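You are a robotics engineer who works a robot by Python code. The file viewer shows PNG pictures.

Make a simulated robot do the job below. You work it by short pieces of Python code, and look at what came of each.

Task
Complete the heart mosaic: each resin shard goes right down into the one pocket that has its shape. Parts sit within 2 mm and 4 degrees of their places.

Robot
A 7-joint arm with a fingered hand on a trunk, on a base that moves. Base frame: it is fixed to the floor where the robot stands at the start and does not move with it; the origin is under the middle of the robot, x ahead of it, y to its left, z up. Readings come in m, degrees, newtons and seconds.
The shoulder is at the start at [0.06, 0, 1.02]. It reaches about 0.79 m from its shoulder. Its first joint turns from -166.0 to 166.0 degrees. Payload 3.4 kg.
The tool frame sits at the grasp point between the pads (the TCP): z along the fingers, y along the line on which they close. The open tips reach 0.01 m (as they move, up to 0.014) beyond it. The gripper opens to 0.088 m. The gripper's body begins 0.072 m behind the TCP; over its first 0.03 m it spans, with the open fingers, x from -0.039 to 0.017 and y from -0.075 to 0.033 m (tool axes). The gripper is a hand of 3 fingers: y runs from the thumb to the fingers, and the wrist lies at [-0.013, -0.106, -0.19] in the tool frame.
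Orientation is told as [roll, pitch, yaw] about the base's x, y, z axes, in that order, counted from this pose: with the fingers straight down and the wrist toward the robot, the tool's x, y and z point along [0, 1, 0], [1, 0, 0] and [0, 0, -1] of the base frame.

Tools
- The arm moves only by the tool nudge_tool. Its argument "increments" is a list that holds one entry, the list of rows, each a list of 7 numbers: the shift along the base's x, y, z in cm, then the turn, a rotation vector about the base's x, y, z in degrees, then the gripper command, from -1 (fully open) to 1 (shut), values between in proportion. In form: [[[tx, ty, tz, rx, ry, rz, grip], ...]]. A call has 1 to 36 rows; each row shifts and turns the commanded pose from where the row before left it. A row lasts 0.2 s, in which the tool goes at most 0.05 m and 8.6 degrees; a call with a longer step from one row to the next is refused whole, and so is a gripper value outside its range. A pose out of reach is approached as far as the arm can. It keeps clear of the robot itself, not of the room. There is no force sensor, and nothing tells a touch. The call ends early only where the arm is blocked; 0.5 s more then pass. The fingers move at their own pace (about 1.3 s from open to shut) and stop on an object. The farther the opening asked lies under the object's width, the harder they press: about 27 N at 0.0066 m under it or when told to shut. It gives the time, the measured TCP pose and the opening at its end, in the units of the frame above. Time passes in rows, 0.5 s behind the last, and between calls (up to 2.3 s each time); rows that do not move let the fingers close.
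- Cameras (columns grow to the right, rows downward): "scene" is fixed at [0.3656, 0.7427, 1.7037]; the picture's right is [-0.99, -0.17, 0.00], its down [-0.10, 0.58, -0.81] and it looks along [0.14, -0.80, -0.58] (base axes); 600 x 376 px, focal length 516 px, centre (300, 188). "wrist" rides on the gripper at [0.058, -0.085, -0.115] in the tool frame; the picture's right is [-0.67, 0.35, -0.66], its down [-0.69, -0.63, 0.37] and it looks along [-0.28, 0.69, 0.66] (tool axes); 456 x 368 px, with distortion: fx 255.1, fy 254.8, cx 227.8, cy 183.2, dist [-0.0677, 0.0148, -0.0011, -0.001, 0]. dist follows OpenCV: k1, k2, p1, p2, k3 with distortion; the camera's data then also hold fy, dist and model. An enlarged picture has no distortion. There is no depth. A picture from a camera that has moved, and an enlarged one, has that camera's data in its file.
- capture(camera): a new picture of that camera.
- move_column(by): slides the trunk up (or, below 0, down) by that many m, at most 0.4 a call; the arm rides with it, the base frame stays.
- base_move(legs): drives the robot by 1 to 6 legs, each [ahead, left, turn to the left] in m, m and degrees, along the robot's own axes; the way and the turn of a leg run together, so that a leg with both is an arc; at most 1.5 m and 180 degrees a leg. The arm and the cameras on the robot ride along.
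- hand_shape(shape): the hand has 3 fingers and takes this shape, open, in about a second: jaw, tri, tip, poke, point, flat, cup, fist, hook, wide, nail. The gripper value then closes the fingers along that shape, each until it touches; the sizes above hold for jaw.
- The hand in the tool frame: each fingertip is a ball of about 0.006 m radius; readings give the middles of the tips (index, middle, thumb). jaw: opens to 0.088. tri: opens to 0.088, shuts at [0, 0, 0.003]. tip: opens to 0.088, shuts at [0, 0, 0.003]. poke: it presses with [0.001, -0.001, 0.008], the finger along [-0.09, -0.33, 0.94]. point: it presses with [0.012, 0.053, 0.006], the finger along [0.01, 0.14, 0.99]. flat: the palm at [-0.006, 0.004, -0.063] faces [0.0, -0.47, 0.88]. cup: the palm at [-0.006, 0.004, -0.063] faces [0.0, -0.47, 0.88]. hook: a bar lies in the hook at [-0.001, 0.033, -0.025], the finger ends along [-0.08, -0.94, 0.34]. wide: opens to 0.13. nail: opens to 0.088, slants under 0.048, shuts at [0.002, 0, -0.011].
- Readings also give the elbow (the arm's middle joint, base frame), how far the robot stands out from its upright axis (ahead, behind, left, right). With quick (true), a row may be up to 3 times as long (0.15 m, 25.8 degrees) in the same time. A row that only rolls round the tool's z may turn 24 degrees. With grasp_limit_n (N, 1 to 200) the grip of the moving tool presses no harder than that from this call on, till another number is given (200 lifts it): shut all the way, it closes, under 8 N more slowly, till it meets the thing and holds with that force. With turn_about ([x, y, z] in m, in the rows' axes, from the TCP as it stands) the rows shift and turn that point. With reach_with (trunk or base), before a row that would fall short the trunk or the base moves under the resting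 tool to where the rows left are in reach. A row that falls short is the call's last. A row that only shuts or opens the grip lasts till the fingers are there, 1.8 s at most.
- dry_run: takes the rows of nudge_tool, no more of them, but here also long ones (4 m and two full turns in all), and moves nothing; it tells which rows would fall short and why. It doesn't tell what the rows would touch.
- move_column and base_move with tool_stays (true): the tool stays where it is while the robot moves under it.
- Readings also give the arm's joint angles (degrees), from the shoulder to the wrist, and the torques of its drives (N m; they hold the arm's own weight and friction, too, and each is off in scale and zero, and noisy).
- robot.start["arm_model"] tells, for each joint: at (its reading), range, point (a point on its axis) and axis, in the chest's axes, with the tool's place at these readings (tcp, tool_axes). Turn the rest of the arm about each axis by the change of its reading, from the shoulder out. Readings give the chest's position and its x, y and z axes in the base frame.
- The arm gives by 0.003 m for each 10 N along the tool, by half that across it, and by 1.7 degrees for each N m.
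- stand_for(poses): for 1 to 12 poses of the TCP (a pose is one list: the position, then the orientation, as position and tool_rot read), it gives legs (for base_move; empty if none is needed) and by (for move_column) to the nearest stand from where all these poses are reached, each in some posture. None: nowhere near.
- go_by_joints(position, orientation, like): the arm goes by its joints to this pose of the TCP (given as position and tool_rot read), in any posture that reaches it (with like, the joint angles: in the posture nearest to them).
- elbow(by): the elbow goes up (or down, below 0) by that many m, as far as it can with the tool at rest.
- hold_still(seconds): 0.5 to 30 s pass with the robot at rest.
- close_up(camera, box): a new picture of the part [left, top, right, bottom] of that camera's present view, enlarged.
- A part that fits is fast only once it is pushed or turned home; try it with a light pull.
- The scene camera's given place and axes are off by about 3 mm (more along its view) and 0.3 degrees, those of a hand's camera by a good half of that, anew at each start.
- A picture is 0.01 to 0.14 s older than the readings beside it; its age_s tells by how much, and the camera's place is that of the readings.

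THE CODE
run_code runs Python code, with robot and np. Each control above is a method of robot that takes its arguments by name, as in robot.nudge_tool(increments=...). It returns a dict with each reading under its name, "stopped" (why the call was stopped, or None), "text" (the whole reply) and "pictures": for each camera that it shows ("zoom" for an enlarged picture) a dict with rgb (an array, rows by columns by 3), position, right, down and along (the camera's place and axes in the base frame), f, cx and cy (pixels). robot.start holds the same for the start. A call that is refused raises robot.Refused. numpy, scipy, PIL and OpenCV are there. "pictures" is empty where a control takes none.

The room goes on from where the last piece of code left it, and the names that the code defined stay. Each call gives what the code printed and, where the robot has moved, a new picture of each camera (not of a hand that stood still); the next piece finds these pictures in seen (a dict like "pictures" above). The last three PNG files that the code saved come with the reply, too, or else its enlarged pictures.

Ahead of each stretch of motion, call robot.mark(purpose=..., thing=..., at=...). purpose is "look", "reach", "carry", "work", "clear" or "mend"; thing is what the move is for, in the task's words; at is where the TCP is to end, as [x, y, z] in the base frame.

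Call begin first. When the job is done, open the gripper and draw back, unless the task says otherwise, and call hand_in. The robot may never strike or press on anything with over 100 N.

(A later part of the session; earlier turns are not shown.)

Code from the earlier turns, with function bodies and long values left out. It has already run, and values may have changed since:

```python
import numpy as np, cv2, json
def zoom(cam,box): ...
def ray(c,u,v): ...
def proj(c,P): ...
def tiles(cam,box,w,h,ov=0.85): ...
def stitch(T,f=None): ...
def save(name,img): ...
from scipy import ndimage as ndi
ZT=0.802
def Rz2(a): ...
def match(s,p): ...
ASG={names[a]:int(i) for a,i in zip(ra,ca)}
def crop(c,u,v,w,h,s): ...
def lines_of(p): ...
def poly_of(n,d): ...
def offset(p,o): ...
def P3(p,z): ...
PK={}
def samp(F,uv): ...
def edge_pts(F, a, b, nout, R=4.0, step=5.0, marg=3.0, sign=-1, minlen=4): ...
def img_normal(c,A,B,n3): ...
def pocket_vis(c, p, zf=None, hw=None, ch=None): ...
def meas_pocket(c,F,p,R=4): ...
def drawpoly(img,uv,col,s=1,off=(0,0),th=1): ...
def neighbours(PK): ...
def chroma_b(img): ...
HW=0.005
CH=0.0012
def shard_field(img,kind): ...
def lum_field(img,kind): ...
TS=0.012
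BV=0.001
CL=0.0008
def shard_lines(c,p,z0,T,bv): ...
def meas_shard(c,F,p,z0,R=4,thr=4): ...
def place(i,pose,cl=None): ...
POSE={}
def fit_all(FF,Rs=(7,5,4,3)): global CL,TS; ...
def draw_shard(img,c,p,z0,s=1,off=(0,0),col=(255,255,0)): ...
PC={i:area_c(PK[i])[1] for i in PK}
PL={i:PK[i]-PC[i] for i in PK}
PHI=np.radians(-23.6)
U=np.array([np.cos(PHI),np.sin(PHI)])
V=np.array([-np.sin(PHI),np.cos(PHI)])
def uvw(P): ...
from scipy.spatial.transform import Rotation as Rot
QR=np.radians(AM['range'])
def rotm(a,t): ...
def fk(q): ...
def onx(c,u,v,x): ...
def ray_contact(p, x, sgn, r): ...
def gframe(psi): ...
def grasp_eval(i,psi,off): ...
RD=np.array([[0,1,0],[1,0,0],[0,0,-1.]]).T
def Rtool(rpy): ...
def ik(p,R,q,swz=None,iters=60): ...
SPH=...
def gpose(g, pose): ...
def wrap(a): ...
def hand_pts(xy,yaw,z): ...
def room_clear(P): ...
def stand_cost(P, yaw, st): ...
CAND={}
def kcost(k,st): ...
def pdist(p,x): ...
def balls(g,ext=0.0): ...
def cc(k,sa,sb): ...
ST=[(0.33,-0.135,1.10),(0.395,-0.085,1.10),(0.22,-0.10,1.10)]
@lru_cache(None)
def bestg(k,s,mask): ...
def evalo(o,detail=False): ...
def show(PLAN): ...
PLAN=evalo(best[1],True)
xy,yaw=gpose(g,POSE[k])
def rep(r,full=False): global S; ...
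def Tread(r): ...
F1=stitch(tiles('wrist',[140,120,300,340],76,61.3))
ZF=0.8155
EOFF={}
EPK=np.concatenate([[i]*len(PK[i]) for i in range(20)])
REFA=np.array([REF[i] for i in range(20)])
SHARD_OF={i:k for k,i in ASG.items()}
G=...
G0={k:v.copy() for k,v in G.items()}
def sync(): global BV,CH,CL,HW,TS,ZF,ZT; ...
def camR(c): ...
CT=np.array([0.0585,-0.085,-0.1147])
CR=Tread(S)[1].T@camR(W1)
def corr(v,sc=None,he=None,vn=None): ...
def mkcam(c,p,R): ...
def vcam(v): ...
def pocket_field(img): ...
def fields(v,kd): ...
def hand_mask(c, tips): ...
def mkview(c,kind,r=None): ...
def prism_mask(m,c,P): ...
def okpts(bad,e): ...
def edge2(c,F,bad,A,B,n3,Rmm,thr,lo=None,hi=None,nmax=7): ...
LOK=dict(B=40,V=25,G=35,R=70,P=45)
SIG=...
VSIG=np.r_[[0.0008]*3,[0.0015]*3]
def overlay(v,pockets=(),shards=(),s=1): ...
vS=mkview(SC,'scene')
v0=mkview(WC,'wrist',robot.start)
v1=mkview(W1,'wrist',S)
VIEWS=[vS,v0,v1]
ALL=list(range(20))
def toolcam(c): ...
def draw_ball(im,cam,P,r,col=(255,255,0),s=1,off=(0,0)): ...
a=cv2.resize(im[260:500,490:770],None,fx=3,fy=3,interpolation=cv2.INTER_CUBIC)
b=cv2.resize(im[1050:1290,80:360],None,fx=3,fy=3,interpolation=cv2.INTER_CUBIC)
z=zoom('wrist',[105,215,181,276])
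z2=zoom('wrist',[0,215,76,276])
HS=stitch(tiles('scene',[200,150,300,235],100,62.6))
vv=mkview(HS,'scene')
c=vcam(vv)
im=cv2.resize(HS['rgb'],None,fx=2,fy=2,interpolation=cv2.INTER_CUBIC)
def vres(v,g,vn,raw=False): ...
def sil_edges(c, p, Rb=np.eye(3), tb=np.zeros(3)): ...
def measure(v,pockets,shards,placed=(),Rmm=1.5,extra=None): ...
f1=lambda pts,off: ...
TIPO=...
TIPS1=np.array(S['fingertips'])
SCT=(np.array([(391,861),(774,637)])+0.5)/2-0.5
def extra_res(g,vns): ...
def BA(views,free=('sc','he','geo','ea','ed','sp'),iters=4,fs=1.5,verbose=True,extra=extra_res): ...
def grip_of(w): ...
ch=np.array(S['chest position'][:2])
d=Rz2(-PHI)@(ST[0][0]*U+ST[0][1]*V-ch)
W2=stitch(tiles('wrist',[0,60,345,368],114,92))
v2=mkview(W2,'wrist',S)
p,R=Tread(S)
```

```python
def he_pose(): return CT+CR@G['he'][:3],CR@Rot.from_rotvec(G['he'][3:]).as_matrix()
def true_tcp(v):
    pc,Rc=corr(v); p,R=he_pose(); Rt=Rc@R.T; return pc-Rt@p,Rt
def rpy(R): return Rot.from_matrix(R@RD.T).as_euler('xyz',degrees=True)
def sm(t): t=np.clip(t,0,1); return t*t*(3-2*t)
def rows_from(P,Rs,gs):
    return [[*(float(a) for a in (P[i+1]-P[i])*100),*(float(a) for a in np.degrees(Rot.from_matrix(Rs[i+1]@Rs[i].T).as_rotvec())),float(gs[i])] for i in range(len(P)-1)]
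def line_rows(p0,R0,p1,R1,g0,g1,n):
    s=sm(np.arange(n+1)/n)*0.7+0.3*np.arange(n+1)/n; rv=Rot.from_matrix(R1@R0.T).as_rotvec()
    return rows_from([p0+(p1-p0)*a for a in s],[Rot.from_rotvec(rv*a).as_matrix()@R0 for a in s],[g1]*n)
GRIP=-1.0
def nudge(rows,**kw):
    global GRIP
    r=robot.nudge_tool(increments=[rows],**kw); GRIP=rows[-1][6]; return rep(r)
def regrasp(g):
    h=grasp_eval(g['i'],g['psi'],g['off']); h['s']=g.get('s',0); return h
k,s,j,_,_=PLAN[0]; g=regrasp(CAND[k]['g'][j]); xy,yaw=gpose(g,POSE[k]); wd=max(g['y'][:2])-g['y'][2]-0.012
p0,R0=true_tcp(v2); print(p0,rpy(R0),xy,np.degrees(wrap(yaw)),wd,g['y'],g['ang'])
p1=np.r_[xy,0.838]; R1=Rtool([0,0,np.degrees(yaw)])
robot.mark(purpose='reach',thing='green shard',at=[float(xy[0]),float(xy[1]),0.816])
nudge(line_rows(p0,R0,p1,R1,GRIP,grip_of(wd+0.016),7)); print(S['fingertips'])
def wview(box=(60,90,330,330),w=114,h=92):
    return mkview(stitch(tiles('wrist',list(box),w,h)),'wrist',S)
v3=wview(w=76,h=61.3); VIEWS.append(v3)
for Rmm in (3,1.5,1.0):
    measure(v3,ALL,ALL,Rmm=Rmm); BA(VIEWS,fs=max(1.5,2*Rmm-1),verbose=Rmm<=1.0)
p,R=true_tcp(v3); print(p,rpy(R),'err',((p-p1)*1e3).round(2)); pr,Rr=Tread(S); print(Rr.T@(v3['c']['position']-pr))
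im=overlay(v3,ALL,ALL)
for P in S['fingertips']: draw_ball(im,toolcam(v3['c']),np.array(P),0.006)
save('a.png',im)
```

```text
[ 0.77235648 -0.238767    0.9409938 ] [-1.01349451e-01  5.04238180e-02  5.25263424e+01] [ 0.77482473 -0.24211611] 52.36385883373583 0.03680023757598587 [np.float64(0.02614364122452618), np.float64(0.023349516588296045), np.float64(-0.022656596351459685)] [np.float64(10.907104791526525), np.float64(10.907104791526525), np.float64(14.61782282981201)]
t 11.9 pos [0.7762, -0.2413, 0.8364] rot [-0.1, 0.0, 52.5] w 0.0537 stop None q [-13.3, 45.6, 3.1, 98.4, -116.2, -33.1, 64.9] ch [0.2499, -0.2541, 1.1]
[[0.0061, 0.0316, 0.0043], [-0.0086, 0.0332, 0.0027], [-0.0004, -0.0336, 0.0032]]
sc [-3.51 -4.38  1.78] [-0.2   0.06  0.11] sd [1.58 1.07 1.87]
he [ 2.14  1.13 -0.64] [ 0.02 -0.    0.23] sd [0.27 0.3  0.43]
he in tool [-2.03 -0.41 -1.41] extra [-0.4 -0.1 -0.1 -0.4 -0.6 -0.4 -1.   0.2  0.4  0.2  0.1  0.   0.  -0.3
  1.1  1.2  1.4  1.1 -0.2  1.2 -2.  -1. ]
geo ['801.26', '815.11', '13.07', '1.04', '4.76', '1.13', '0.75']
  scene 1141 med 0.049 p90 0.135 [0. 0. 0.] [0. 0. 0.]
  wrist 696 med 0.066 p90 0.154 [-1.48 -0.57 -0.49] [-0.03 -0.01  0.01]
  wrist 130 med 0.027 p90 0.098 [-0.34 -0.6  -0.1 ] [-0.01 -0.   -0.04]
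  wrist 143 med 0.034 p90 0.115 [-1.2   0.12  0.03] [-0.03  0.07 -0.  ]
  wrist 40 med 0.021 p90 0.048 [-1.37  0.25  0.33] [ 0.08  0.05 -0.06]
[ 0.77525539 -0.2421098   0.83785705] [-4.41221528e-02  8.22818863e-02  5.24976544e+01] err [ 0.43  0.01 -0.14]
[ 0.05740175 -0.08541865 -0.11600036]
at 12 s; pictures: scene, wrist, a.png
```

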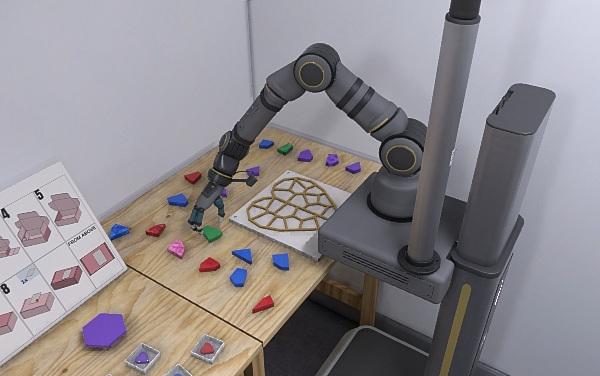

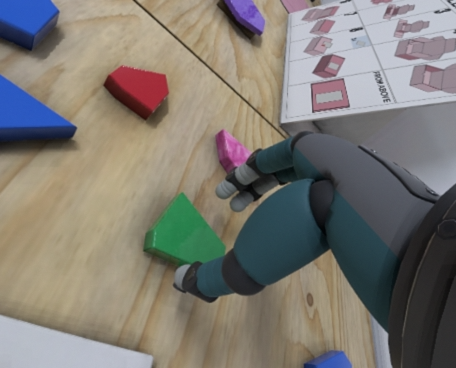

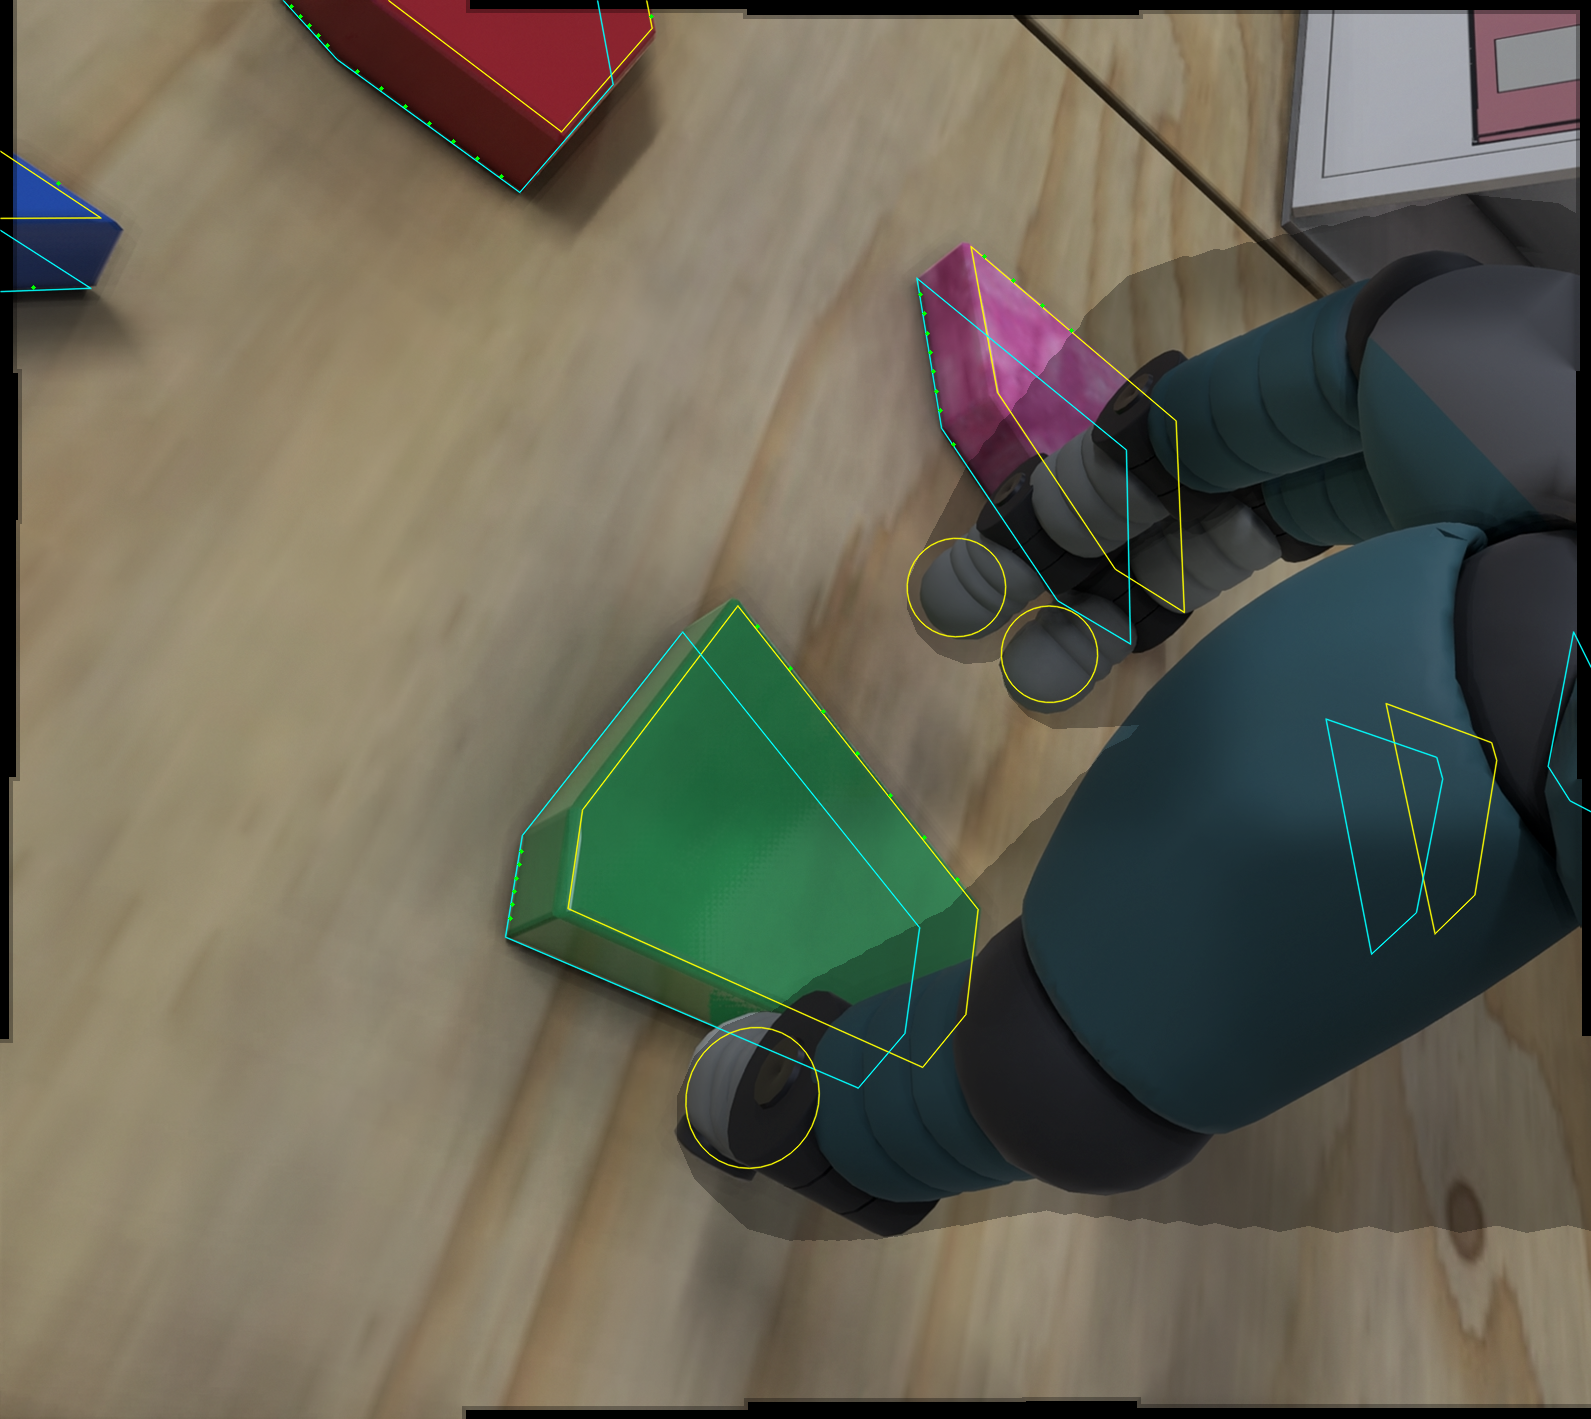

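```python
g=regrasp(g); xy,yaw=gpose(g,POSE[k]); p0,R0=true_tcp(v3); p1=np.r_[xy,ZT+0.0095+0.003]; R1=Rtool([0,0,np.degrees(yaw)])
rows=line_rows(p0,R0,p1,R1,GRIP,GRIP,4)+[[0,0,0,0,0,0,GRIP],[0,0,0,0,0,0,1.0]]
nudge(rows,grasp_limit_n=8); print(S['fingertips'])
v4=wview(w=76,h=61.3); im=overlay(v4,[],[ASG[k]])
for P in S['fingertips']: draw_ball(im,toolcam(v4['c']),np.array(P),0.006)
save('a.png',im)
def sview(P,w=100,h=62.6):
    u,v=proj(robot.start['pictures']['scene'],P); return mkview(stitch([zoom('scene',[u-w/2,v-h/2,u+w/2,v+h/2])]),'scene')
vs=sview(p1); im=overlay(vs,[],[ASG[k]],s=2); save('b.png',im)
```

```text
t 14.9 pos [0.7765, -0.2421, 0.8128] rot [-0.1, 0.1, 52.5] w 0.0296 stop None q [-12.3, 49.6, 4.3, 97.0, -113.9, -31.5, 61.1] ch [0.2499, -0.2541, 1.1]
[[0.0053, 0.0197, 0.004], [-0.0088, 0.0194, 0.0022], [-0.0004, -0.0232, 0.0022]]
at 15 s; pictures: scene, wrist, a.png, b.png
```

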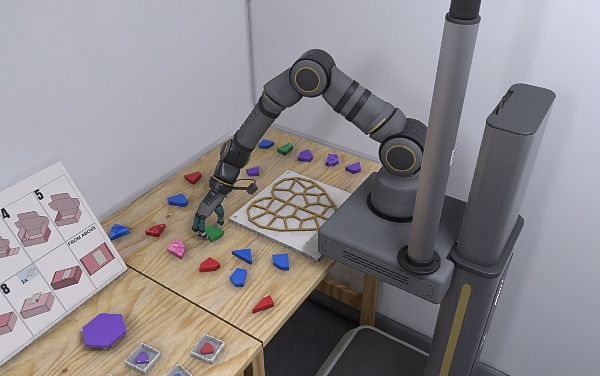

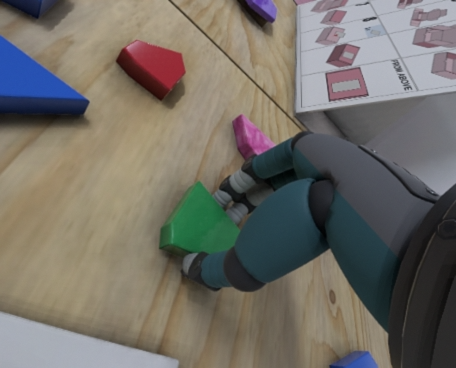

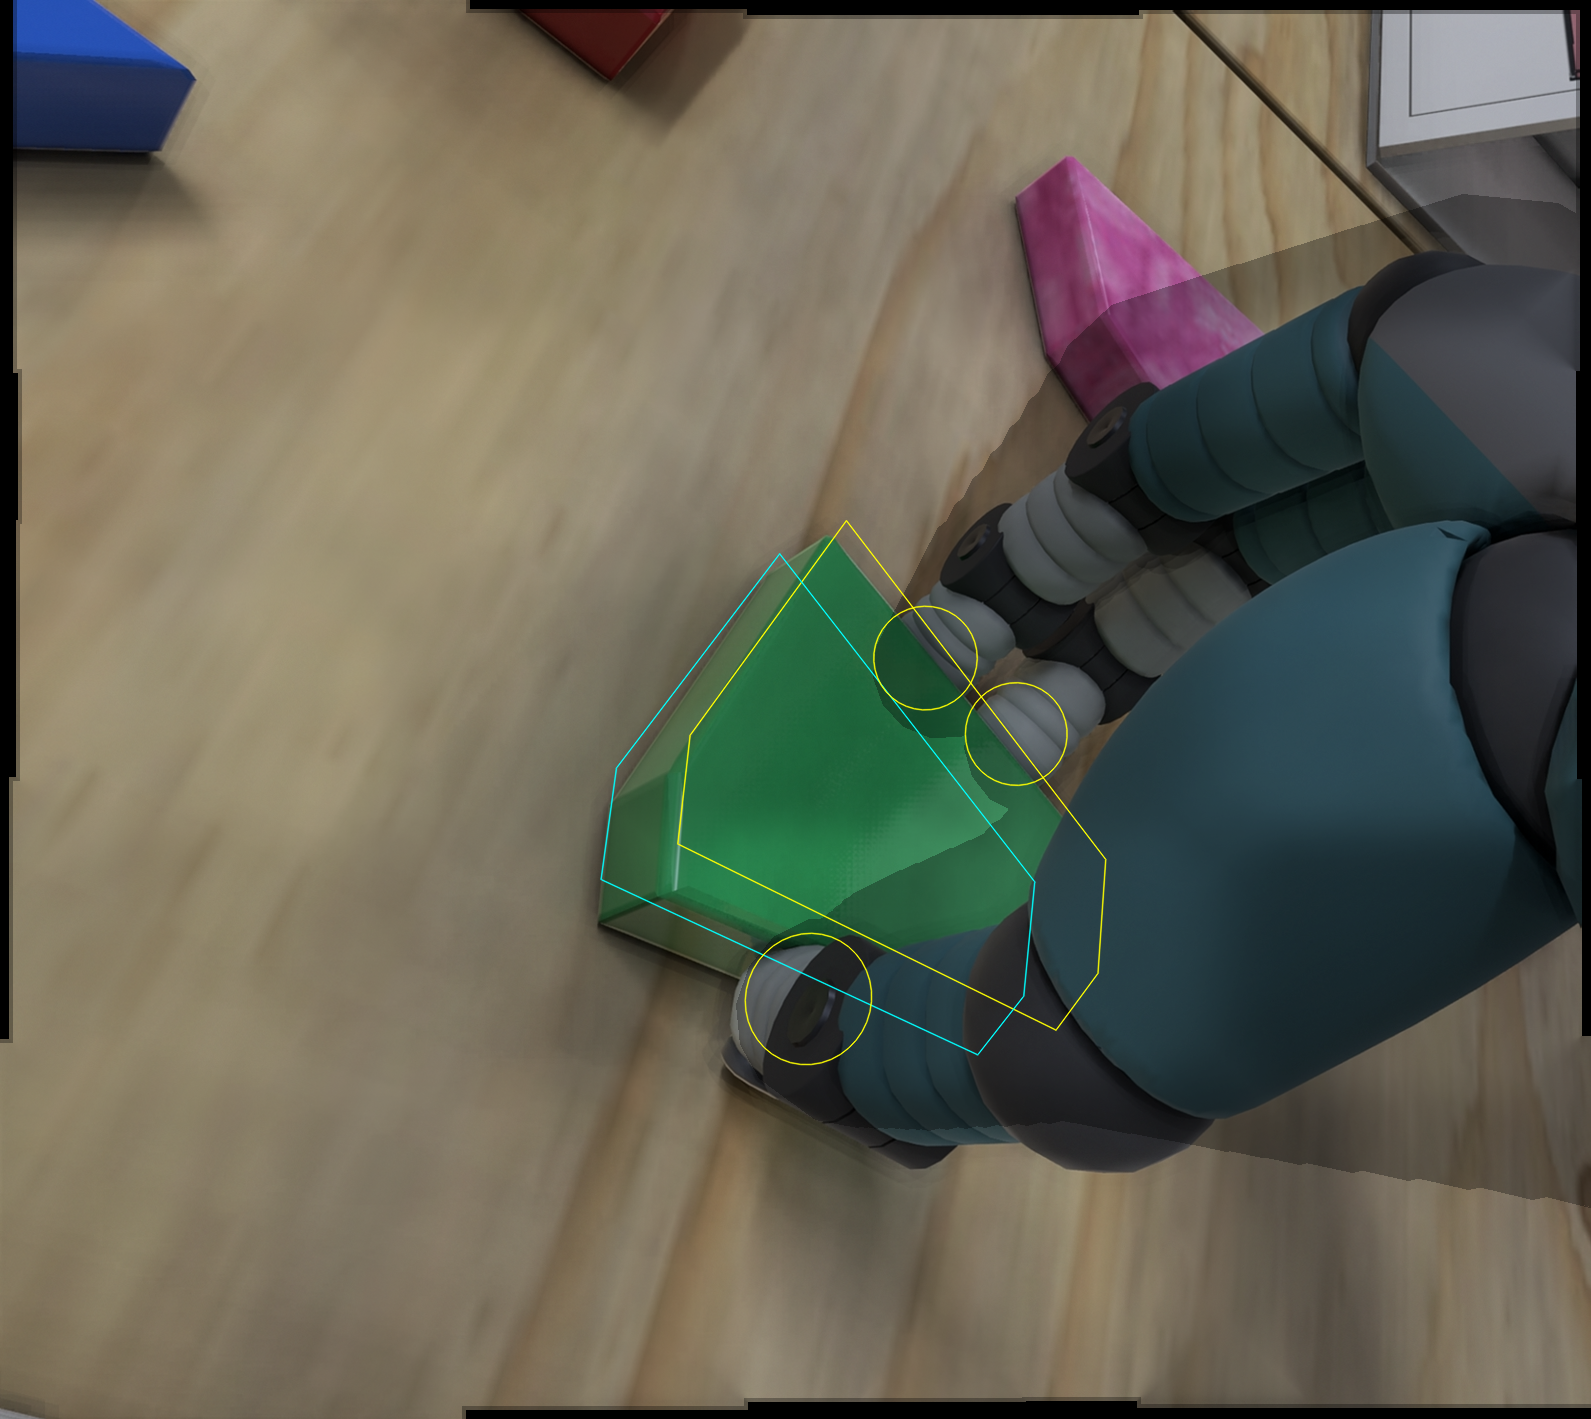

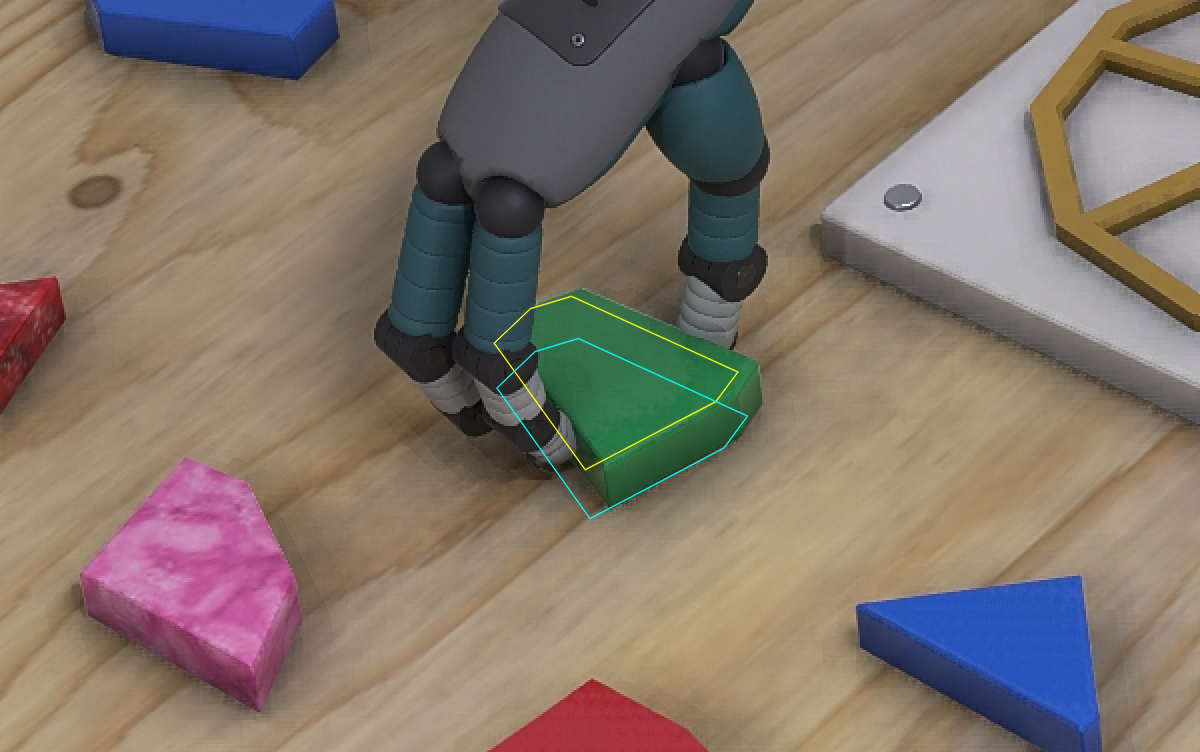

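```python
def body_poly(i): return offset(PL[i],-CL)
def edge_col(c,img,bad,A,B,n3,Rmm,thr=3,nmax=7):
    a,b,nn=img_normal(c,A,B,n3); pm=c['f']/((A+B)/2-c['position']).dot(c['along'])*1e-3; L=np.linalg.norm(b-a); R=max(2.0,round(Rmm*pm)); marg=max(2.5,1.5*pm)
    if L-2*marg<4: return np.zeros((0,2))
    t=(b-a)/L; k=max(1,int((L-2*marg)/max(5,L/(nmax+1)))); cs=marg+(np.arange(k)+0.5)*(L-2*marg)/k; hw=(L-2*marg)/k/2
    s=np.arange(-R-1,R+1.01,0.25); w=np.linspace(-hw,hw,7); uv=a+(cs[:,None,None,None]+w[None,:,None,None])*t+s[None,None,:,None]*nn
    g=np.sqrt(sum((ndi.gaussian_filter1d(samp(F,uv).mean(1),2.5,axis=1,order=1,mode='nearest')*4)**2 for F in img))
    j=g[:,4:-4].argmax(1)+4; r=np.arange(k); e=a+cs[:,None]*t+s[j][:,None]*nn
    return e[(g[r,j]>thr)&(j>4)&(j<len(s)-5)&okpts(bad,e)]
def chans(v):
    if 'ch' not in v: v['ch']=[v['c']['rgb'][...,a].astype(np.float32) for a in range(3)]
    return v['ch']
def pose_Rt(x): return Rot.from_rotvec([x[3],x[4],0]).as_matrix()@Rot.from_rotvec([0,0,x[5]]).as_matrix(),x[:3]
def coarse(v,i,x,rng=0.006,ang=10):
    c=vcam(v); kd=SHARD_OF[i][0]; F=fields(v,kd); p=body_poly(i); n,d=lines_of(p); Q=[];Qo=[]
    for j in range(len(p)):
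        a,b=p[j],p[(j+1)%len(p)]
        for t in np.linspace(0.08,0.92,max(2,int(np.linalg.norm(b-a)/0.003))): Q.append(np.r_[a+(b-a)*t,j])
    Q=np.array(Q); jj=Q[:,2].astype(int); Rb,tb=pose_Rt(x); C=Rb.T@(c['position']-tb); near=(n@C[:2]-d>0)[jj]
    Pin=np.c_[Q[:,:2]-n[jj]*0.0011,np.full(len(Q),TS)]; Pout=np.c_[Q[:,:2]+n[jj]*0.0006,np.where(near,0,TS)]
    Ft=np.clip((F-LOK[kd]*0.6)/25,0,1); Ft[v['bad']>0]=0.5; best=(-1e9,)
    g1=np.arange(-rng,rng+1e-9,0.0005); DX=np.stack(np.meshgrid(g1,g1,[0]),-1).reshape(-1,1,3)
    for da in np.radians(np.arange(-ang,ang+0.1,1.0)):
        x2=x.copy(); x2[5]+=da; Rb,tb=pose_Rt(x2)
        sc_=(samp(Ft,proj(c,Pin@Rb.T+tb+DX))-samp(Ft,proj(c,Pout@Rb.T+tb+DX))).sum(1)-(DX[:,0,:]**2).sum(1)*1e4-da*da*10; b=sc_.argmax()
        if sc_[b]>best[0]: x2[:3]+=DX[b,0]; best=(sc_[b],x2)
    return best[1]
def fit_shard(i,views,x0,zsig=0.001,tsig=1.5,do_coarse=True,verbose=True,rng=0.006):
    kd=SHARD_OF[i][0]; p=body_poly(i); n,d=lines_of(p); x=np.array(x0,float); xp=x.copy()
    if do_coarse: x=coarse(views[0],i,x,rng)
    sig=np.r_[0.005,0.005,zsig,np.radians([tsig,tsig,10])]; cams=[vcam(v) for v in views]
    for Rmm in (1.8,1.2,0.8,0.6):
        Rb,tb=pose_Rt(x); M=[]
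        for vi,(v,c) in enumerate(zip(views,cams)):
            for j,hk,A,B,n3 in sil_edges(c,p,Rb,tb):
                e=edge2(c,fields(v,kd),v['bad'],A,B,n3,Rmm,5,LOK[kd],nmax=9); sg=0.07 if v['kind']=='wrist' else 0.15
                if hk==0 and v['kind']=='wrist':
                    sg=0.12
                    if len(e)<3: e=edge_col(c,chans(v),v['bad'],A,B,n3,Rmm); sg=0.25
                M+=[(*ray(c,*q),*c['position'],j,hk,sg,vi,*q) for q in e]
        M=np.array(M); j=M[:,6].astype(int)
        def res(x):
            Rb,tb=pose_Rt(x); D=M[:,:3]@Rb; C=(M[:,3:6]-tb)@Rb; z=np.where(M[:,7]==0,BV,TS-BV); dn=(D[:,:2]*n[j]).sum(1); s=(z-C[:,2])/D[:,2]
            return (((C[:,:2]*n[j]).sum(1)+s*dn-d[j]+BV)*np.abs(D[:,2])/np.hypot(dn,D[:,2])-BV)*1e3
        fs=1.5*max(1,Rmm*2-0.5)
        for it in range(6):
            r=res(x)/M[:,8]; J=np.array([(res(x+1e-6*e_)/M[:,8]-r)/1e-6 for e_ in np.eye(6)]).T; w=0.35/(1+(r/fs)**2)
            H=J.T@(J*w[:,None])+np.diag(1/sig**2); x=x-np.linalg.solve(H,J.T@(w*r)+(x-xp)/sig**2)
    sd=np.sqrt(np.diag(np.linalg.inv(H))); r=res(x)
    if verbose: print('  shard fit n',[int((M[:,9]==a).sum()) for a in range(len(views))],'med %.2f out %d'%(np.median(np.abs(r)),(np.abs(r)>0.4).sum()),'d',((x-xp)[:3]*1e3).round(2),'tilt',np.degrees(x[3:5]).round(2),'dyaw %.2f'%np.degrees(x[5]-xp[5]),'sd',(sd[:3]*1e3).round(2),np.degrees(sd[3:]).round(2))
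    return x,sd,M,r
def draw_body(im,c,i,x,s=1,off=(0,0)):
    Rb,tb=pose_Rt(x); p=body_poly(i)
    drawpoly(im,proj(c,P3(offset(p,-BV*0.3),TS-BV*0.3)@Rb.T+tb),(255,255,0),s,off); drawpoly(im,proj(c,P3(offset(p,-BV*0.3),BV*0.3)@Rb.T+tb),(0,255,255),s,off)
def show_fit(views,i,x,M,r,pockets=(),size=700):
    out=[]
    for vi,v in enumerate(views):
        c=vcam(v); u=proj(c,x[:3]+[0,0,0.003]); hw=int(c['f']/np.dot(x[:3]-c['position'],c['along'])*0.05); off=(u-hw).round().astype(int); s=size/(2*hw)
        src=c['rgb'].copy(); src[v['bad']>0]=(src[v['bad']>0]*0.8).astype(np.uint8)
        im=cv2.warpAffine(src,np.array([[s,0,(0.5-off[0])*s-0.5],[0,s,(0.5-off[1])*s-0.5]]),(size,size),flags=cv2.INTER_CUBIC); draw_body(im,c,i,x,s,off)
        for q in pockets: drawpoly(im,proj(c,P3(offset(PK[q],CH),ZF+HW)),(255,0,0),s,off)
        if M is not None:
          for m,rr in zip(M,r):
            if m[9]==vi: cv2.circle(im,tuple(((m[10:12]-off+0.5)*s).astype(int).tolist()),2,(0,255,0) if abs(rr)<0.3 else (255,0,255),-1)
        out.append(im)
    return np.hstack(out)
def hand_mask(c,tips):
    cam=toolcam(c); C=cam['position']; m=np.zeros(c['rgb'].shape[:2],np.uint8); tips=np.array(tips); th=tips[2].copy(); th[2]=0.003
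    ch=[[(tips[0]+[0.001,0.004,-0.008],0.006),(tips[0]+[0.003,0.006,-0.012],0.0095),([0.012,tips[0][1]*0.5+0.022,-0.03],0.012),([0.01,0.01,-0.07],0.016)],
        [(tips[1]+[0,0.004,-0.008],0.006),(tips[1]+[-0.003,0.006,-0.012],0.0095),([-0.015,tips[1][1]*0.5+0.022,-0.03],0.012),([-0.012,0.01,-0.07],0.016)],
        [(th+[0,-0.001,0],0.0078),([0.0005,th[1]*0.95-0.001,-0.012],0.0092),([0.001,th[1]*0.65-0.011,-0.034],0.0095),([0.002,th[1]*0.4-0.016,-0.052],0.0135),([0.003,-0.026,-0.08],0.018)]]
    for L in ch:
        for (a,ra),(b,rb) in zip(L[:-1],L[1:]):
            for t in np.linspace(0,1,8):
                P=np.array(a)*(1-t)+np.array(b)*t; r=ra*(1-t)+rb*t; d=P-C; D=np.linalg.norm(d); e1=np.cross(d,[0,0,1.]); e1/=np.linalg.norm(e1); e2=np.cross(d/D,e1)
                aa=np.linspace(0,6.283,16); Q=P+r*1.02*(np.outer(np.cos(aa),e1)+np.outer(np.sin(aa),e2))
                if ((Q-C)@CR[:,2]).min()>0.005: cv2.fillConvexPoly(m,proj(cam,Q).round().astype(np.int32),1)
    return m
i=ASG[k]; others=[a for a in ALL if a!=i]
def locate(v,pockets,shards,placed=(),extra=None,Rs=(3,1.5,0.8)):
    for Rmm in Rs:
        n_=measure(v,pockets,shards,placed,Rmm,extra); BA([v],free=(),fs=max(1.5,2*Rmm-1),verbose=False)
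    r=vres(v,G,v['vn'],True); print('  view n',n_,'med %.3f p90 %.3f'%(np.median(np.abs(r)),np.percentile(np.abs(r),90)),(v['vn'][:3]*1e3).round(2),np.degrees(v['vn'][3:]).round(2))
v4=mkview(v4['c'],'wrist',S); locate(v4,ALL,others)
x0=np.r_[POSE[k][:2],ZT,0,0,POSE[k][2]]; x8,sd,M,r=fit_shard(i,[v4,vs],x0); a=show_fit([v4,vs],i,x8,M,r)
p,R=true_tcp(v4); print('tcp',((p-p1)*1e3).round(2),'shift in tool',(R.T@(x8[:3]-x0[:3])*1e3).round(2))
nudge([[0,0,0,0,0,0,1.0]]*2,grasp_limit_n=3); print(S['fingertips'])
v5=wview(w=76,h=61.3); vs5=sview(p1); locate(v5,ALL,others); x3,sd,M,r=fit_shard(i,[v5,vs5],x0); b=show_fit([v5,vs5],i,x3,M,r)
p,R=true_tcp(v5); print('tcp',((p-p1)*1e3).round(2),'shift in tool',(R.T@(x3[:3]-x0[:3])*1e3).round(2))
save('a.png',np.vstack([a,b]))
```

```text
view n 16 med 0.017 p90 0.075 [-0.97  0.43 -0.17] [0.01 0.04 0.01]
  shard fit n [23, 25] med 0.09 out 1 d [-2.24 -2.55  0.38] tilt [-0.26  0.11] dyaw 2.48 sd [0.11 0.08 0.09] [0.42 0.37 0.29]
tcp [ 0.19 -0.29 -0.91] shift in tool [ 0.22 -3.39 -0.37]
t 15.5 pos [0.7765, -0.2421, 0.8129] rot [-0.1, 0.0, 52.5] w 0.0293 stop None q [-12.3, 49.6, 4.3, 97.0, -113.9, -31.5, 61.2] ch [0.2499, -0.2541, 1.1]
[[0.0053, 0.0197, 0.004], [-0.0088, 0.0194, 0.0022], [0.0007, -0.025, 0.0032]]
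  view n 16 med 0.019 p90 0.077 [-0.98  0.45 -0.21] [0.01 0.04 0.01]
  shard fit n [23, 25] med 0.09 out 1 d [-2.37 -2.64  0.28] tilt [-0.24  0.5 ] dyaw 1.76 sd [0.11 0.08 0.09] [0.42 0.37 0.3 ]
tcp [ 0.19 -0.26 -0.84] shift in tool [ 0.27 -3.53 -0.27]
at 16 s; pictures: scene, wrist, a.png
```

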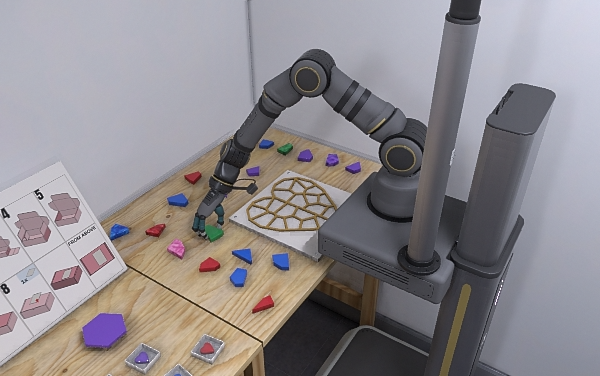

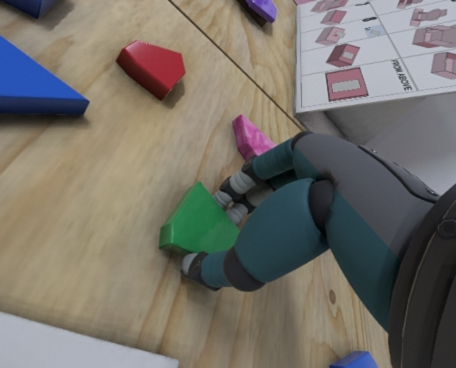

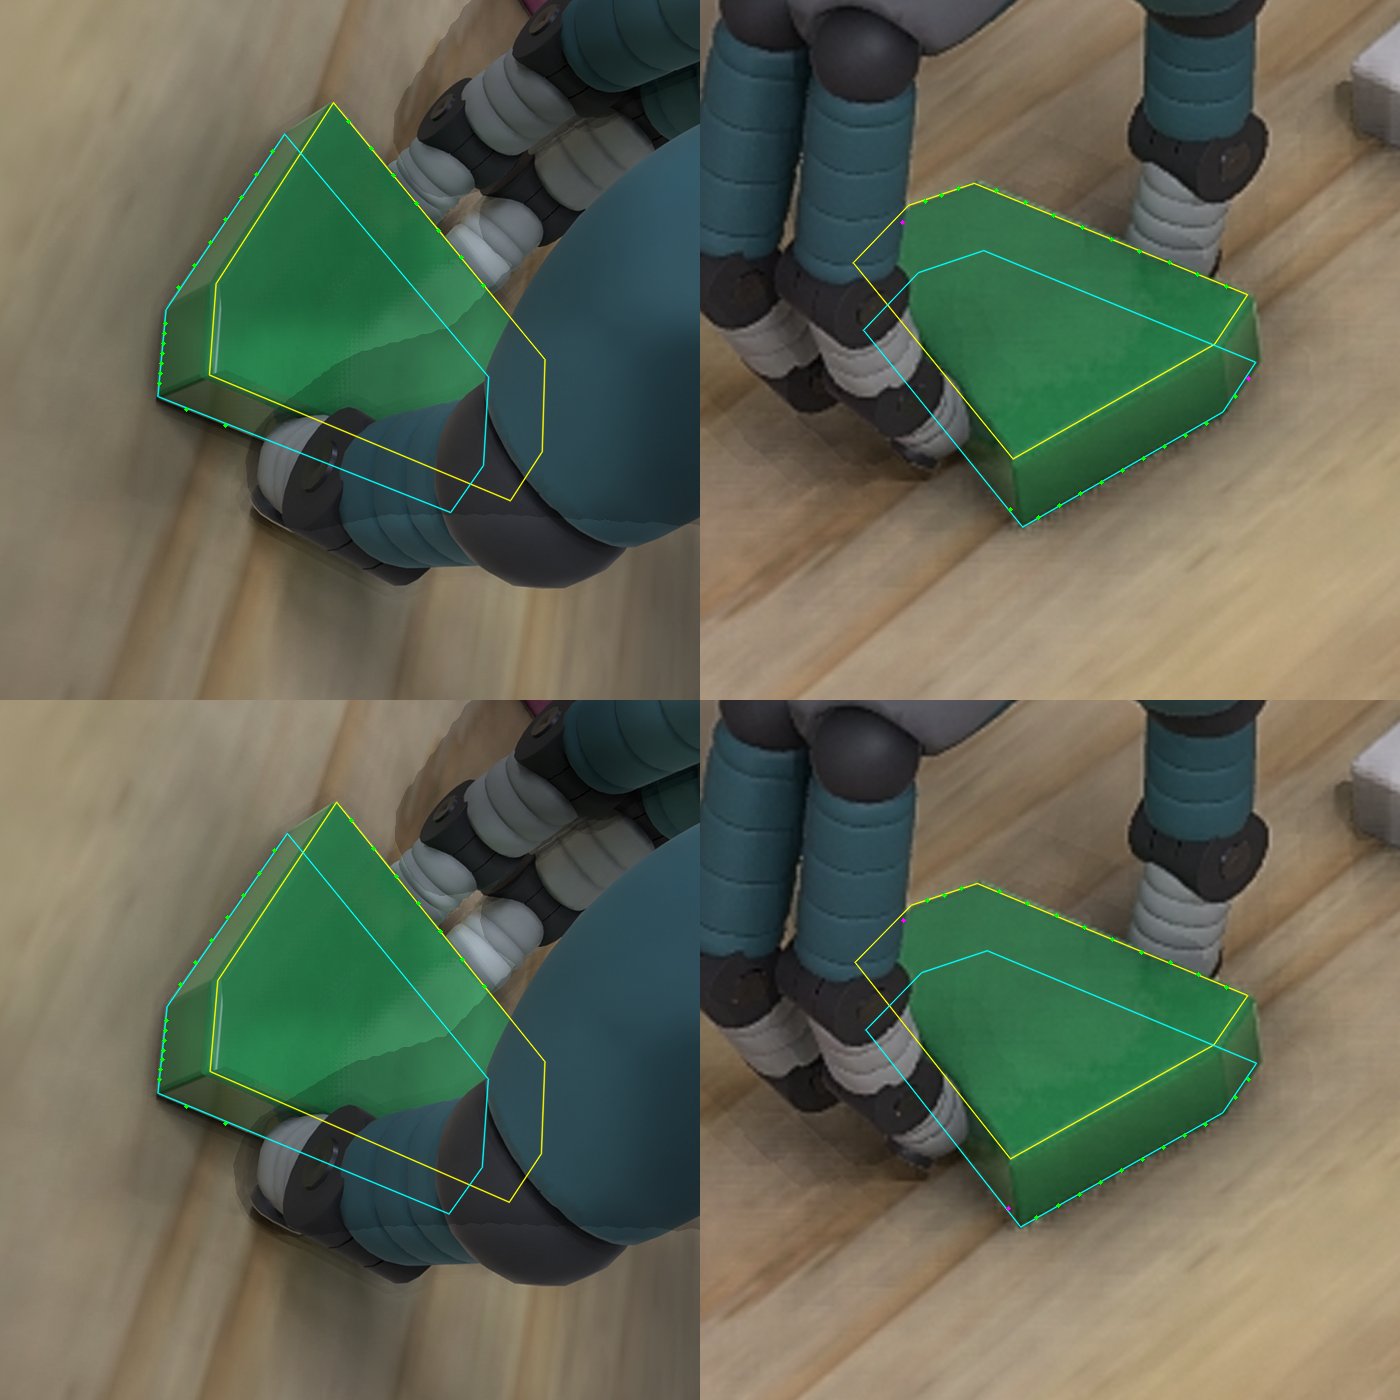

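```python
def base_st():
    ch=np.array(S['chest position']); return (ch[:2]@U,ch[:2]@V,ch[2])
def self_clear(P,st):
    r=SPH[:,3]; top=st[2]-0.157; x=P[...,0]-st[0]; y=P[...,1]-st[1]
    dx=np.maximum(0,x-0.172); dy=np.maximum(0,np.maximum(y-0.19,-0.095-y)); dzz=np.maximum(0,np.maximum(P[...,2]-top,top-0.062-P[...,2]))
    cs=(np.sqrt(dx**2+dy**2+dzz**2)-r).min(-1); cb=(np.hypot(x-0.061,y)-r-0.08).min(-1); cp=(np.hypot(x+0.065,y-0.16)-r-0.035).min(-1)
    return np.minimum(np.minimum(cs,cb),cp)
def stand_cost(P,yaw,st):
    S_=np.array([st[0]+0.061,st[1],st[2]]); W=P[:,0]-S_; d=np.linalg.norm(W,axis=1); dh=np.hypot(W[:,0],W[:,1])
    ry=np.degrees(wrap(yaw-PHI-np.arctan2(W[:,1],W[:,0]))); cl=self_clear(P,st)
    c=np.maximum(0,d-0.53)*300+np.maximum(0,0.29-dh)*100+np.maximum(0,np.abs(ry)-100)*0.25+np.maximum(0,0.06-cl)*200
    c[(d>0.558)|(dh<0.235)|(np.abs(ry)>140)|(cl<0.03)]=1e3
    return c,ry,d
def yaw_of(R): return np.arctan2(R[1,1],R[0,1])
def sim_ik(P,Rs,q0,st):
    q=np.radians(q0); ch=np.r_[st[0]*U+st[1]*V,st[2]]; Rb=Rot.from_rotvec([0,0,PHI]).as_matrix(); out=[]
    for p,R in zip(P,Rs):
        q,e=ik(Rb.T@(p-ch),Rb.T@R,q,None,iters=12); out.append(q.copy())
    return np.degrees(out)
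def transfer(p0,R0,p1,R1,zt=0.866,st=None,q0=None,verbose=True,nup=2,ndown=3,branch=None):
    st=st or base_st(); sh=(st[0]+0.061)*U+st[1]*V; y0,y1=yaw_of(R0),yaw_of(R1)
    wv=lambda y: np.array([-0.106*np.cos(y)+0.013*np.sin(y),-0.106*np.sin(y)-0.013*np.cos(y)])
    az=lambda p,y: np.arctan2(*(p[:2]+wv(y)-sh)[::-1])
    a0=PHI+wrap(az(p0,y0)-PHI); a1=PHI+wrap(az(p1,y1)-PHI); y0=a0+wrap(y0-a0); y1=a1+wrap(y1-a1)
    t0=Rot.from_matrix(R0@Rtool([0,0,np.degrees(y0)]).T).as_rotvec(); t1=Rot.from_matrix(R1@Rtool([0,0,np.degrees(y1)]).T).as_rotvec()
    cands=[]
    for lam in (0,0.5,1):
      for gam in (1,0.65,1.5,0.45,2.2):
        for bulge in (0,-0.04,0.04,-0.09):
            s=np.linspace(0,1,41); sy=s/(s+gam*(1-s)); Y=y0+(y1-y0)*sy; A=p0[:2]+lam*wv(y0); B=p1[:2]+lam*wv(y1)
            C=A+np.outer(s,B-A); rad=(C-sh)/np.linalg.norm(C-sh,axis=1,keepdims=True); C=C+rad*bulge*np.sin(np.pi*s)[:,None]
            XY=C-lam*np.array([wv(y) for y in Y]); HP=np.array([hand_pts(a,y,zt) for a,y in zip(XY,Y)])
            rc=np.array([room_clear(h) for h in HP]); cl=self_clear(HP,st); W=HP[:,0]-[st[0]+0.061,st[1],st[2]]; d=np.linalg.norm(W,axis=1); dh=np.hypot(W[:,0],W[:,1])
            ry=np.degrees(Y-PHI-np.arctan2(W[:,1],W[:,0]))
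            c=np.linalg.norm(np.diff(XY,axis=0),axis=1).sum()*10+max(0,min(0.04,rc[0],rc[-1])-rc.min())*300+max(0,min(0.06,cl[0],cl[-1])-cl.min())*200+max(0,d.max()-max(0.53,d[0],d[-1]))*300+max(0,min(0.28,dh[0],dh[-1])-dh.min())*150+abs(np.log(gam))*0.3+abs(bulge)*4
            c+=max(0,np.abs(ry).max()-max(130,abs(ry[0]),abs(ry[-1])))*0.2
            cands.append((c,lam,gam,bulge,XY,Y,rc.min(),cl.min(),dh.min(),d.max(),ry))
    cands.sort(key=lambda t:t[0]); best=None
    for c,lam,gam,bulge,XY,Y,rc,cl,dmin,dmax,ry in cands[:14]:
        if best is not None and c>best[0]: break
        seg=np.maximum(np.linalg.norm(np.diff(XY,axis=0),axis=1)/0.042,np.abs(np.degrees(np.diff(Y)))/8.3); L=np.r_[0,np.cumsum(seg)]; ramp=2.0
        nh=max(4,int(np.ceil(L[-1]+ramp))); v_=np.minimum(1,np.minimum(np.arange(nh)+0.5,nh-np.arange(nh)-0.5)/ramp); sl=np.r_[0,np.cumsum(v_)]/v_.sum()*L[-1]
        nu=nup if p0[2]<zt-0.012 else 0; nd=ndown-1 if p1[2]<zt-0.012 else 0
        sl=np.r_[[0]*nu,sl,[L[-1]]*nd]; n=len(sl)-1; tt=np.arange(n+1); zz=max(zt,0)
        Z=p0[2]+(zt-p0[2])*sm(tt/(nup+2.0))+(p1[2]-zt)*sm((tt-(n-ndown-2.0))/(ndown+2.0))
        P=np.c_[np.interp(sl,L,XY[:,0]),np.interp(sl,L,XY[:,1]),Z]; YY=np.interp(sl,L,Y); fr=sl/max(L[-1],1e-9)
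        Rs=[Rot.from_rotvec(t0*(1-f)+t1*f).as_matrix()@Rtool([0,0,np.degrees(y)]) for f,y in zip(fr,YY)]
        Q=sim_ik(P,Rs,q0 if q0 is not None else S['joint angles'],st); mg=np.minimum(Q-np.degrees(QR[:,0]),np.degrees(QR[:,1])-Q)[:,[0,2,4,5,6]].min(); sp=np.abs(np.diff(Q,axis=0)).max()
        c2=c+max(0,15-mg)*0.15+max(0,sp-14)*0.08+max(0,abs(Q[-1,2])-35)*0.02
        if best is None or c2<best[0]: best=(c2,P,Rs,'lam %.1f gam %.2f bulge %.2f rows %d room %.3f self %.3f d %.2f-%.2f ry %.0f>%.0f jm %.0f js %.0f q %s'%(lam,gam,bulge,n,rc,cl,dmin,dmax,ry[0],ry[-1],mg,sp,Q[-1].round()))
    if verbose: print('  path',best[3])
    return best[1],best[2]
def dry(rows):
    t=robot.dry_run(increments=[rows])['text'].split('\n')[0]; print('  dry:',t); return t.startswith('every')
def inhand(v,x):
    p,R=true_tcp(v); Rb,tb=pose_Rt(x); return R.T@(tb-p),R.T@Rb
def tcp_for(i,ih,h,level=0.0):
    # TCP pose that puts the shard over its pocket with its underside h above the floor; level=1 takes out all of its tilt
    R=ih[1].T; y=yaw_of(R); Rn=Rtool([0,0,np.degrees(y)]); Rb=Rn@ih[1]; Rn=Rtool([0,0,np.degrees(y-np.arctan2(Rb[1,0]-Rb[0,1],Rb[0,0]+Rb[1,1]))])
    R=Rot.from_rotvec(level*Rot.from_matrix(R@Rn.T).as_rotvec()).as_matrix()@Rn
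    return np.r_[PC[i],ZF+h]-R@ih[0],R
IH=inhand(v5,x3); print(IH[0]*1e3); p0,R0=true_tcp(v5); p1,R1=tcp_for(i,IH,0.012)
P,Rs=transfer(p0,R0,p1,R1); rows=rows_from(P,Rs,[1.0]*len(P)); print(np.round(rows,1))
if dry(rows):
    robot.mark(purpose='carry',thing='green shard',at=[float(a) for a in p1]); nudge(rows); print(S['fingertips'])
```

```text
[-0.3915206  -4.80219626 11.39229535]
  path lam 0.0 gam 1.00 bulge 0.00 rows 17 room 0.180 self 0.098 d 0.25-0.42 ry 60>-38 jm 48 js 21 q [-67.  32. -39. 141.  29. -15.  19.]
[[ 0.   0.   0.8  0.   0.   0.   1. ]
 [ 0.   0.   1.8  0.   0.   0.   1. ]
 [-0.3 -0.2  1.8  0.  -0.  -2.   1. ]
 [-0.9 -0.5  0.8  0.  -0.  -5.9  1. ]
 [-1.2 -0.7  0.   0.  -0.  -7.9  1. ]
 [-1.2 -0.7  0.   0.  -0.  -7.9  1. ]
 [-1.2 -0.7  0.   0.  -0.  -7.9  1. ]
 [-1.2 -0.7  0.   0.  -0.  -7.9  1. ]
 [-1.2 -0.7  0.   0.  -0.  -7.9  1. ]
 [-1.2 -0.7  0.   0.  -0.  -7.9  1. ]
 [-1.2 -0.7  0.   0.  -0.  -7.9  1. ]
 [-1.2 -0.7  0.   0.  -0.  -7.9  1. ]
 [-1.2 -0.7 -0.3  0.  -0.  -7.9  1. ]
 [-0.9 -0.5 -0.7  0.  -0.  -5.9  1. ]
 [-0.3 -0.2 -0.8  0.   0.  -2.   1. ]
 [ 0.   0.  -0.7  0.   0.   0.   1. ]
 [ 0.   0.  -0.3  0.   0.   0.   1. ]]
  dry: every row is in reach
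t 19.5 pos [0.6484, -0.3144, 0.8401] rot [-0.1, -0.3, -34.6] w 0.0306 stop None q [-68.7, 32.5, -40.4, 141.1, 28.4, -14.5, 19.9] ch [0.2496, -0.2533, 1.0995]
[[0.005, 0.0197, 0.0028], [-0.0088, 0.0194, 0.0022], [-0.0005, -0.0249, 0.0022]]
at 20 s; pictures: scene, wrist
```

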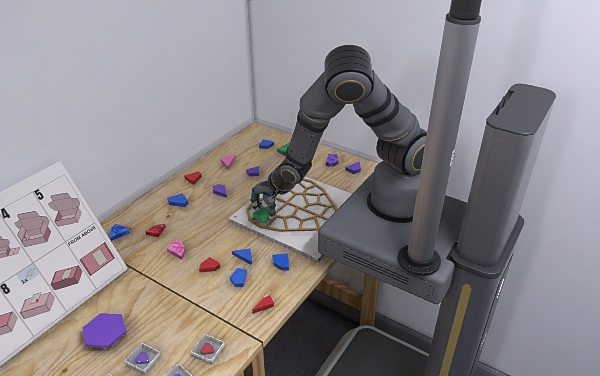

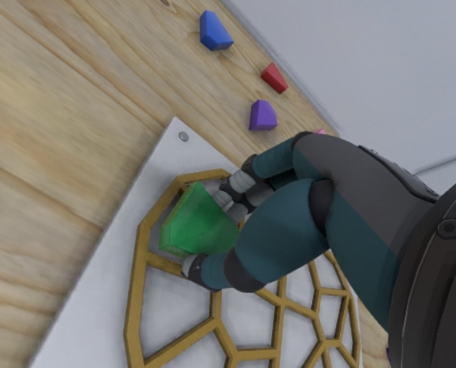

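```python
PLACED=[]; ONTAB=[a for a in ALL if a!=i]
def x_from(p,R,ih):
    Rb=R@ih[1]; yw=np.arctan2(Rb[1,0]-Rb[0,1],Rb[0,0]+Rb[1,1]); t=Rot.from_matrix(Rb@Rot.from_rotvec([0,0,-yw]).as_matrix()).as_rotvec()
    return np.r_[p+R@ih[0],t[:2],yw]
def held_mask(v,i,x,grow=0.003):
    m=np.zeros_like(v['bad']); Rb,tb=pose_Rt(x); q=offset(body_poly(i),grow); prism_mask(m,vcam(v),np.vstack([P3(q,-grow/2),P3(q,TS+grow/2)])@Rb.T+tb); return m
v6=wview(box=(60,60,365,368),w=76,h=61.3); xh=x_from(*true_tcp(v6),IH); ex=held_mask(v6,i,xh)
locate(v6,ALL,ONTAB,extra=ex); VIEWS.append(v6)
for it in range(2):
    measure(v6,ALL,ONTAB,Rmm=0.8,extra=ex); BA(VIEWS,verbose=it==1)
vs6=sview(p1); xh=x_from(*true_tcp(v6),IH); print('predicted',((xh[:3]-np.r_[PC[i],ZF])*1e3).round(2),np.degrees(xh[3:]).round(2))
xa,sd,M,r=fit_shard(i,[v6],xh,rng=0.003); print(((xa[:3]-np.r_[PC[i],ZF])*1e3).round(2),np.degrees(xa[3:]).round(2))
xa,sd,M,r=fit_shard(i,[vs6],xh,do_coarse=False,zsig=0.0002); print(((xa[:3]-np.r_[PC[i],ZF])*1e3).round(2),np.degrees(xa[3:]).round(2))
x,sd,M,r=fit_shard(i,[v6,vs6],xh,rng=0.003); print(((x[:3]-np.r_[PC[i],ZF])*1e3).round(2),np.degrees(x[3:]).round(2))
save('a.png',overlay(v6,ALL,ONTAB,s=0.75)); save('b.png',show_fit([v6,vs6],i,x,M,r,[i]))
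```

```text
view n 229 med 0.146 p90 0.343 [-0.86 -1.06 -0.32] [ 0.07 -0.12 -0.02]
sc [-3.44 -2.71  3.03] [-0.13  0.05  0.1 ] sd [1.51 0.88 1.8 ]
he [ 2.14  1.07 -0.53] [0.   0.   0.24] sd [0.24 0.27 0.41]
he in tool [-2.02 -0.3  -1.36] extra [-0.5 -0.2 -0.1 -0.4 -0.6 -0.4 -1.   0.1  0.4  0.2  0.1  0.   0.  -0.3
  1.1  1.1  1.4  1.1 -0.2  1.1 -1.9 -1.1]
geo ['801.25', '815.13', '13.23', '1.06', '5.19', '1.50', '0.86']
  scene 1141 med 0.057 p90 0.159 [0. 0. 0.] [0. 0. 0.]
  wrist 696 med 0.082 p90 0.204 [-1.36 -0.31  0.06] [-0.06  0.02  0.03]
  wrist 130 med 0.036 p90 0.119 [-0.31 -0.53 -0.2 ] [-0.01  0.   -0.01]
  wrist 143 med 0.037 p90 0.135 [-1.36  0.3   0.15] [-0.07  0.07  0.  ]
  wrist 40 med 0.021 p90 0.045 [-1.51  0.37  0.32] [ 0.07  0.04 -0.04]
  wrist 234 med 0.047 p90 0.154 [-0.34 -0.77 -0.44] [ 0.   -0.08 -0.07]
predicted [-1.35 -0.03 13.61] [ 0.09 -0.05  0.09]
  shard fit n [25] med 0.02 out 0 d [ 0.03 -0.05 -0.32] tilt [0.75 0.14] dyaw 1.23 sd [0.37 0.46 0.69] [0.52 0.98 0.47]
[-1.32 -0.08 13.3 ] [0.75 0.14 1.32]
  shard fit n [26] med 0.04 out 2 d [ 0.15  0.7  -0.  ] tilt [ 0.68 -0.48] dyaw 1.13 sd [0.18 0.29 0.2 ] [0.37 0.61 0.56]
[-1.2   0.68 13.61] [ 0.68 -0.48  1.22]
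  shard fit n [24, 26] med 0.05 out 2 d [ 0.36 -0.4  -0.89] tilt [ 0.55 -0.52] dyaw 1.43 sd [0.14 0.17 0.22] [0.27 0.48 0.34]
[-0.99 -0.43 12.73] [ 0.55 -0.52  1.52]
at 20 s; pictures: a.png, b.png
```

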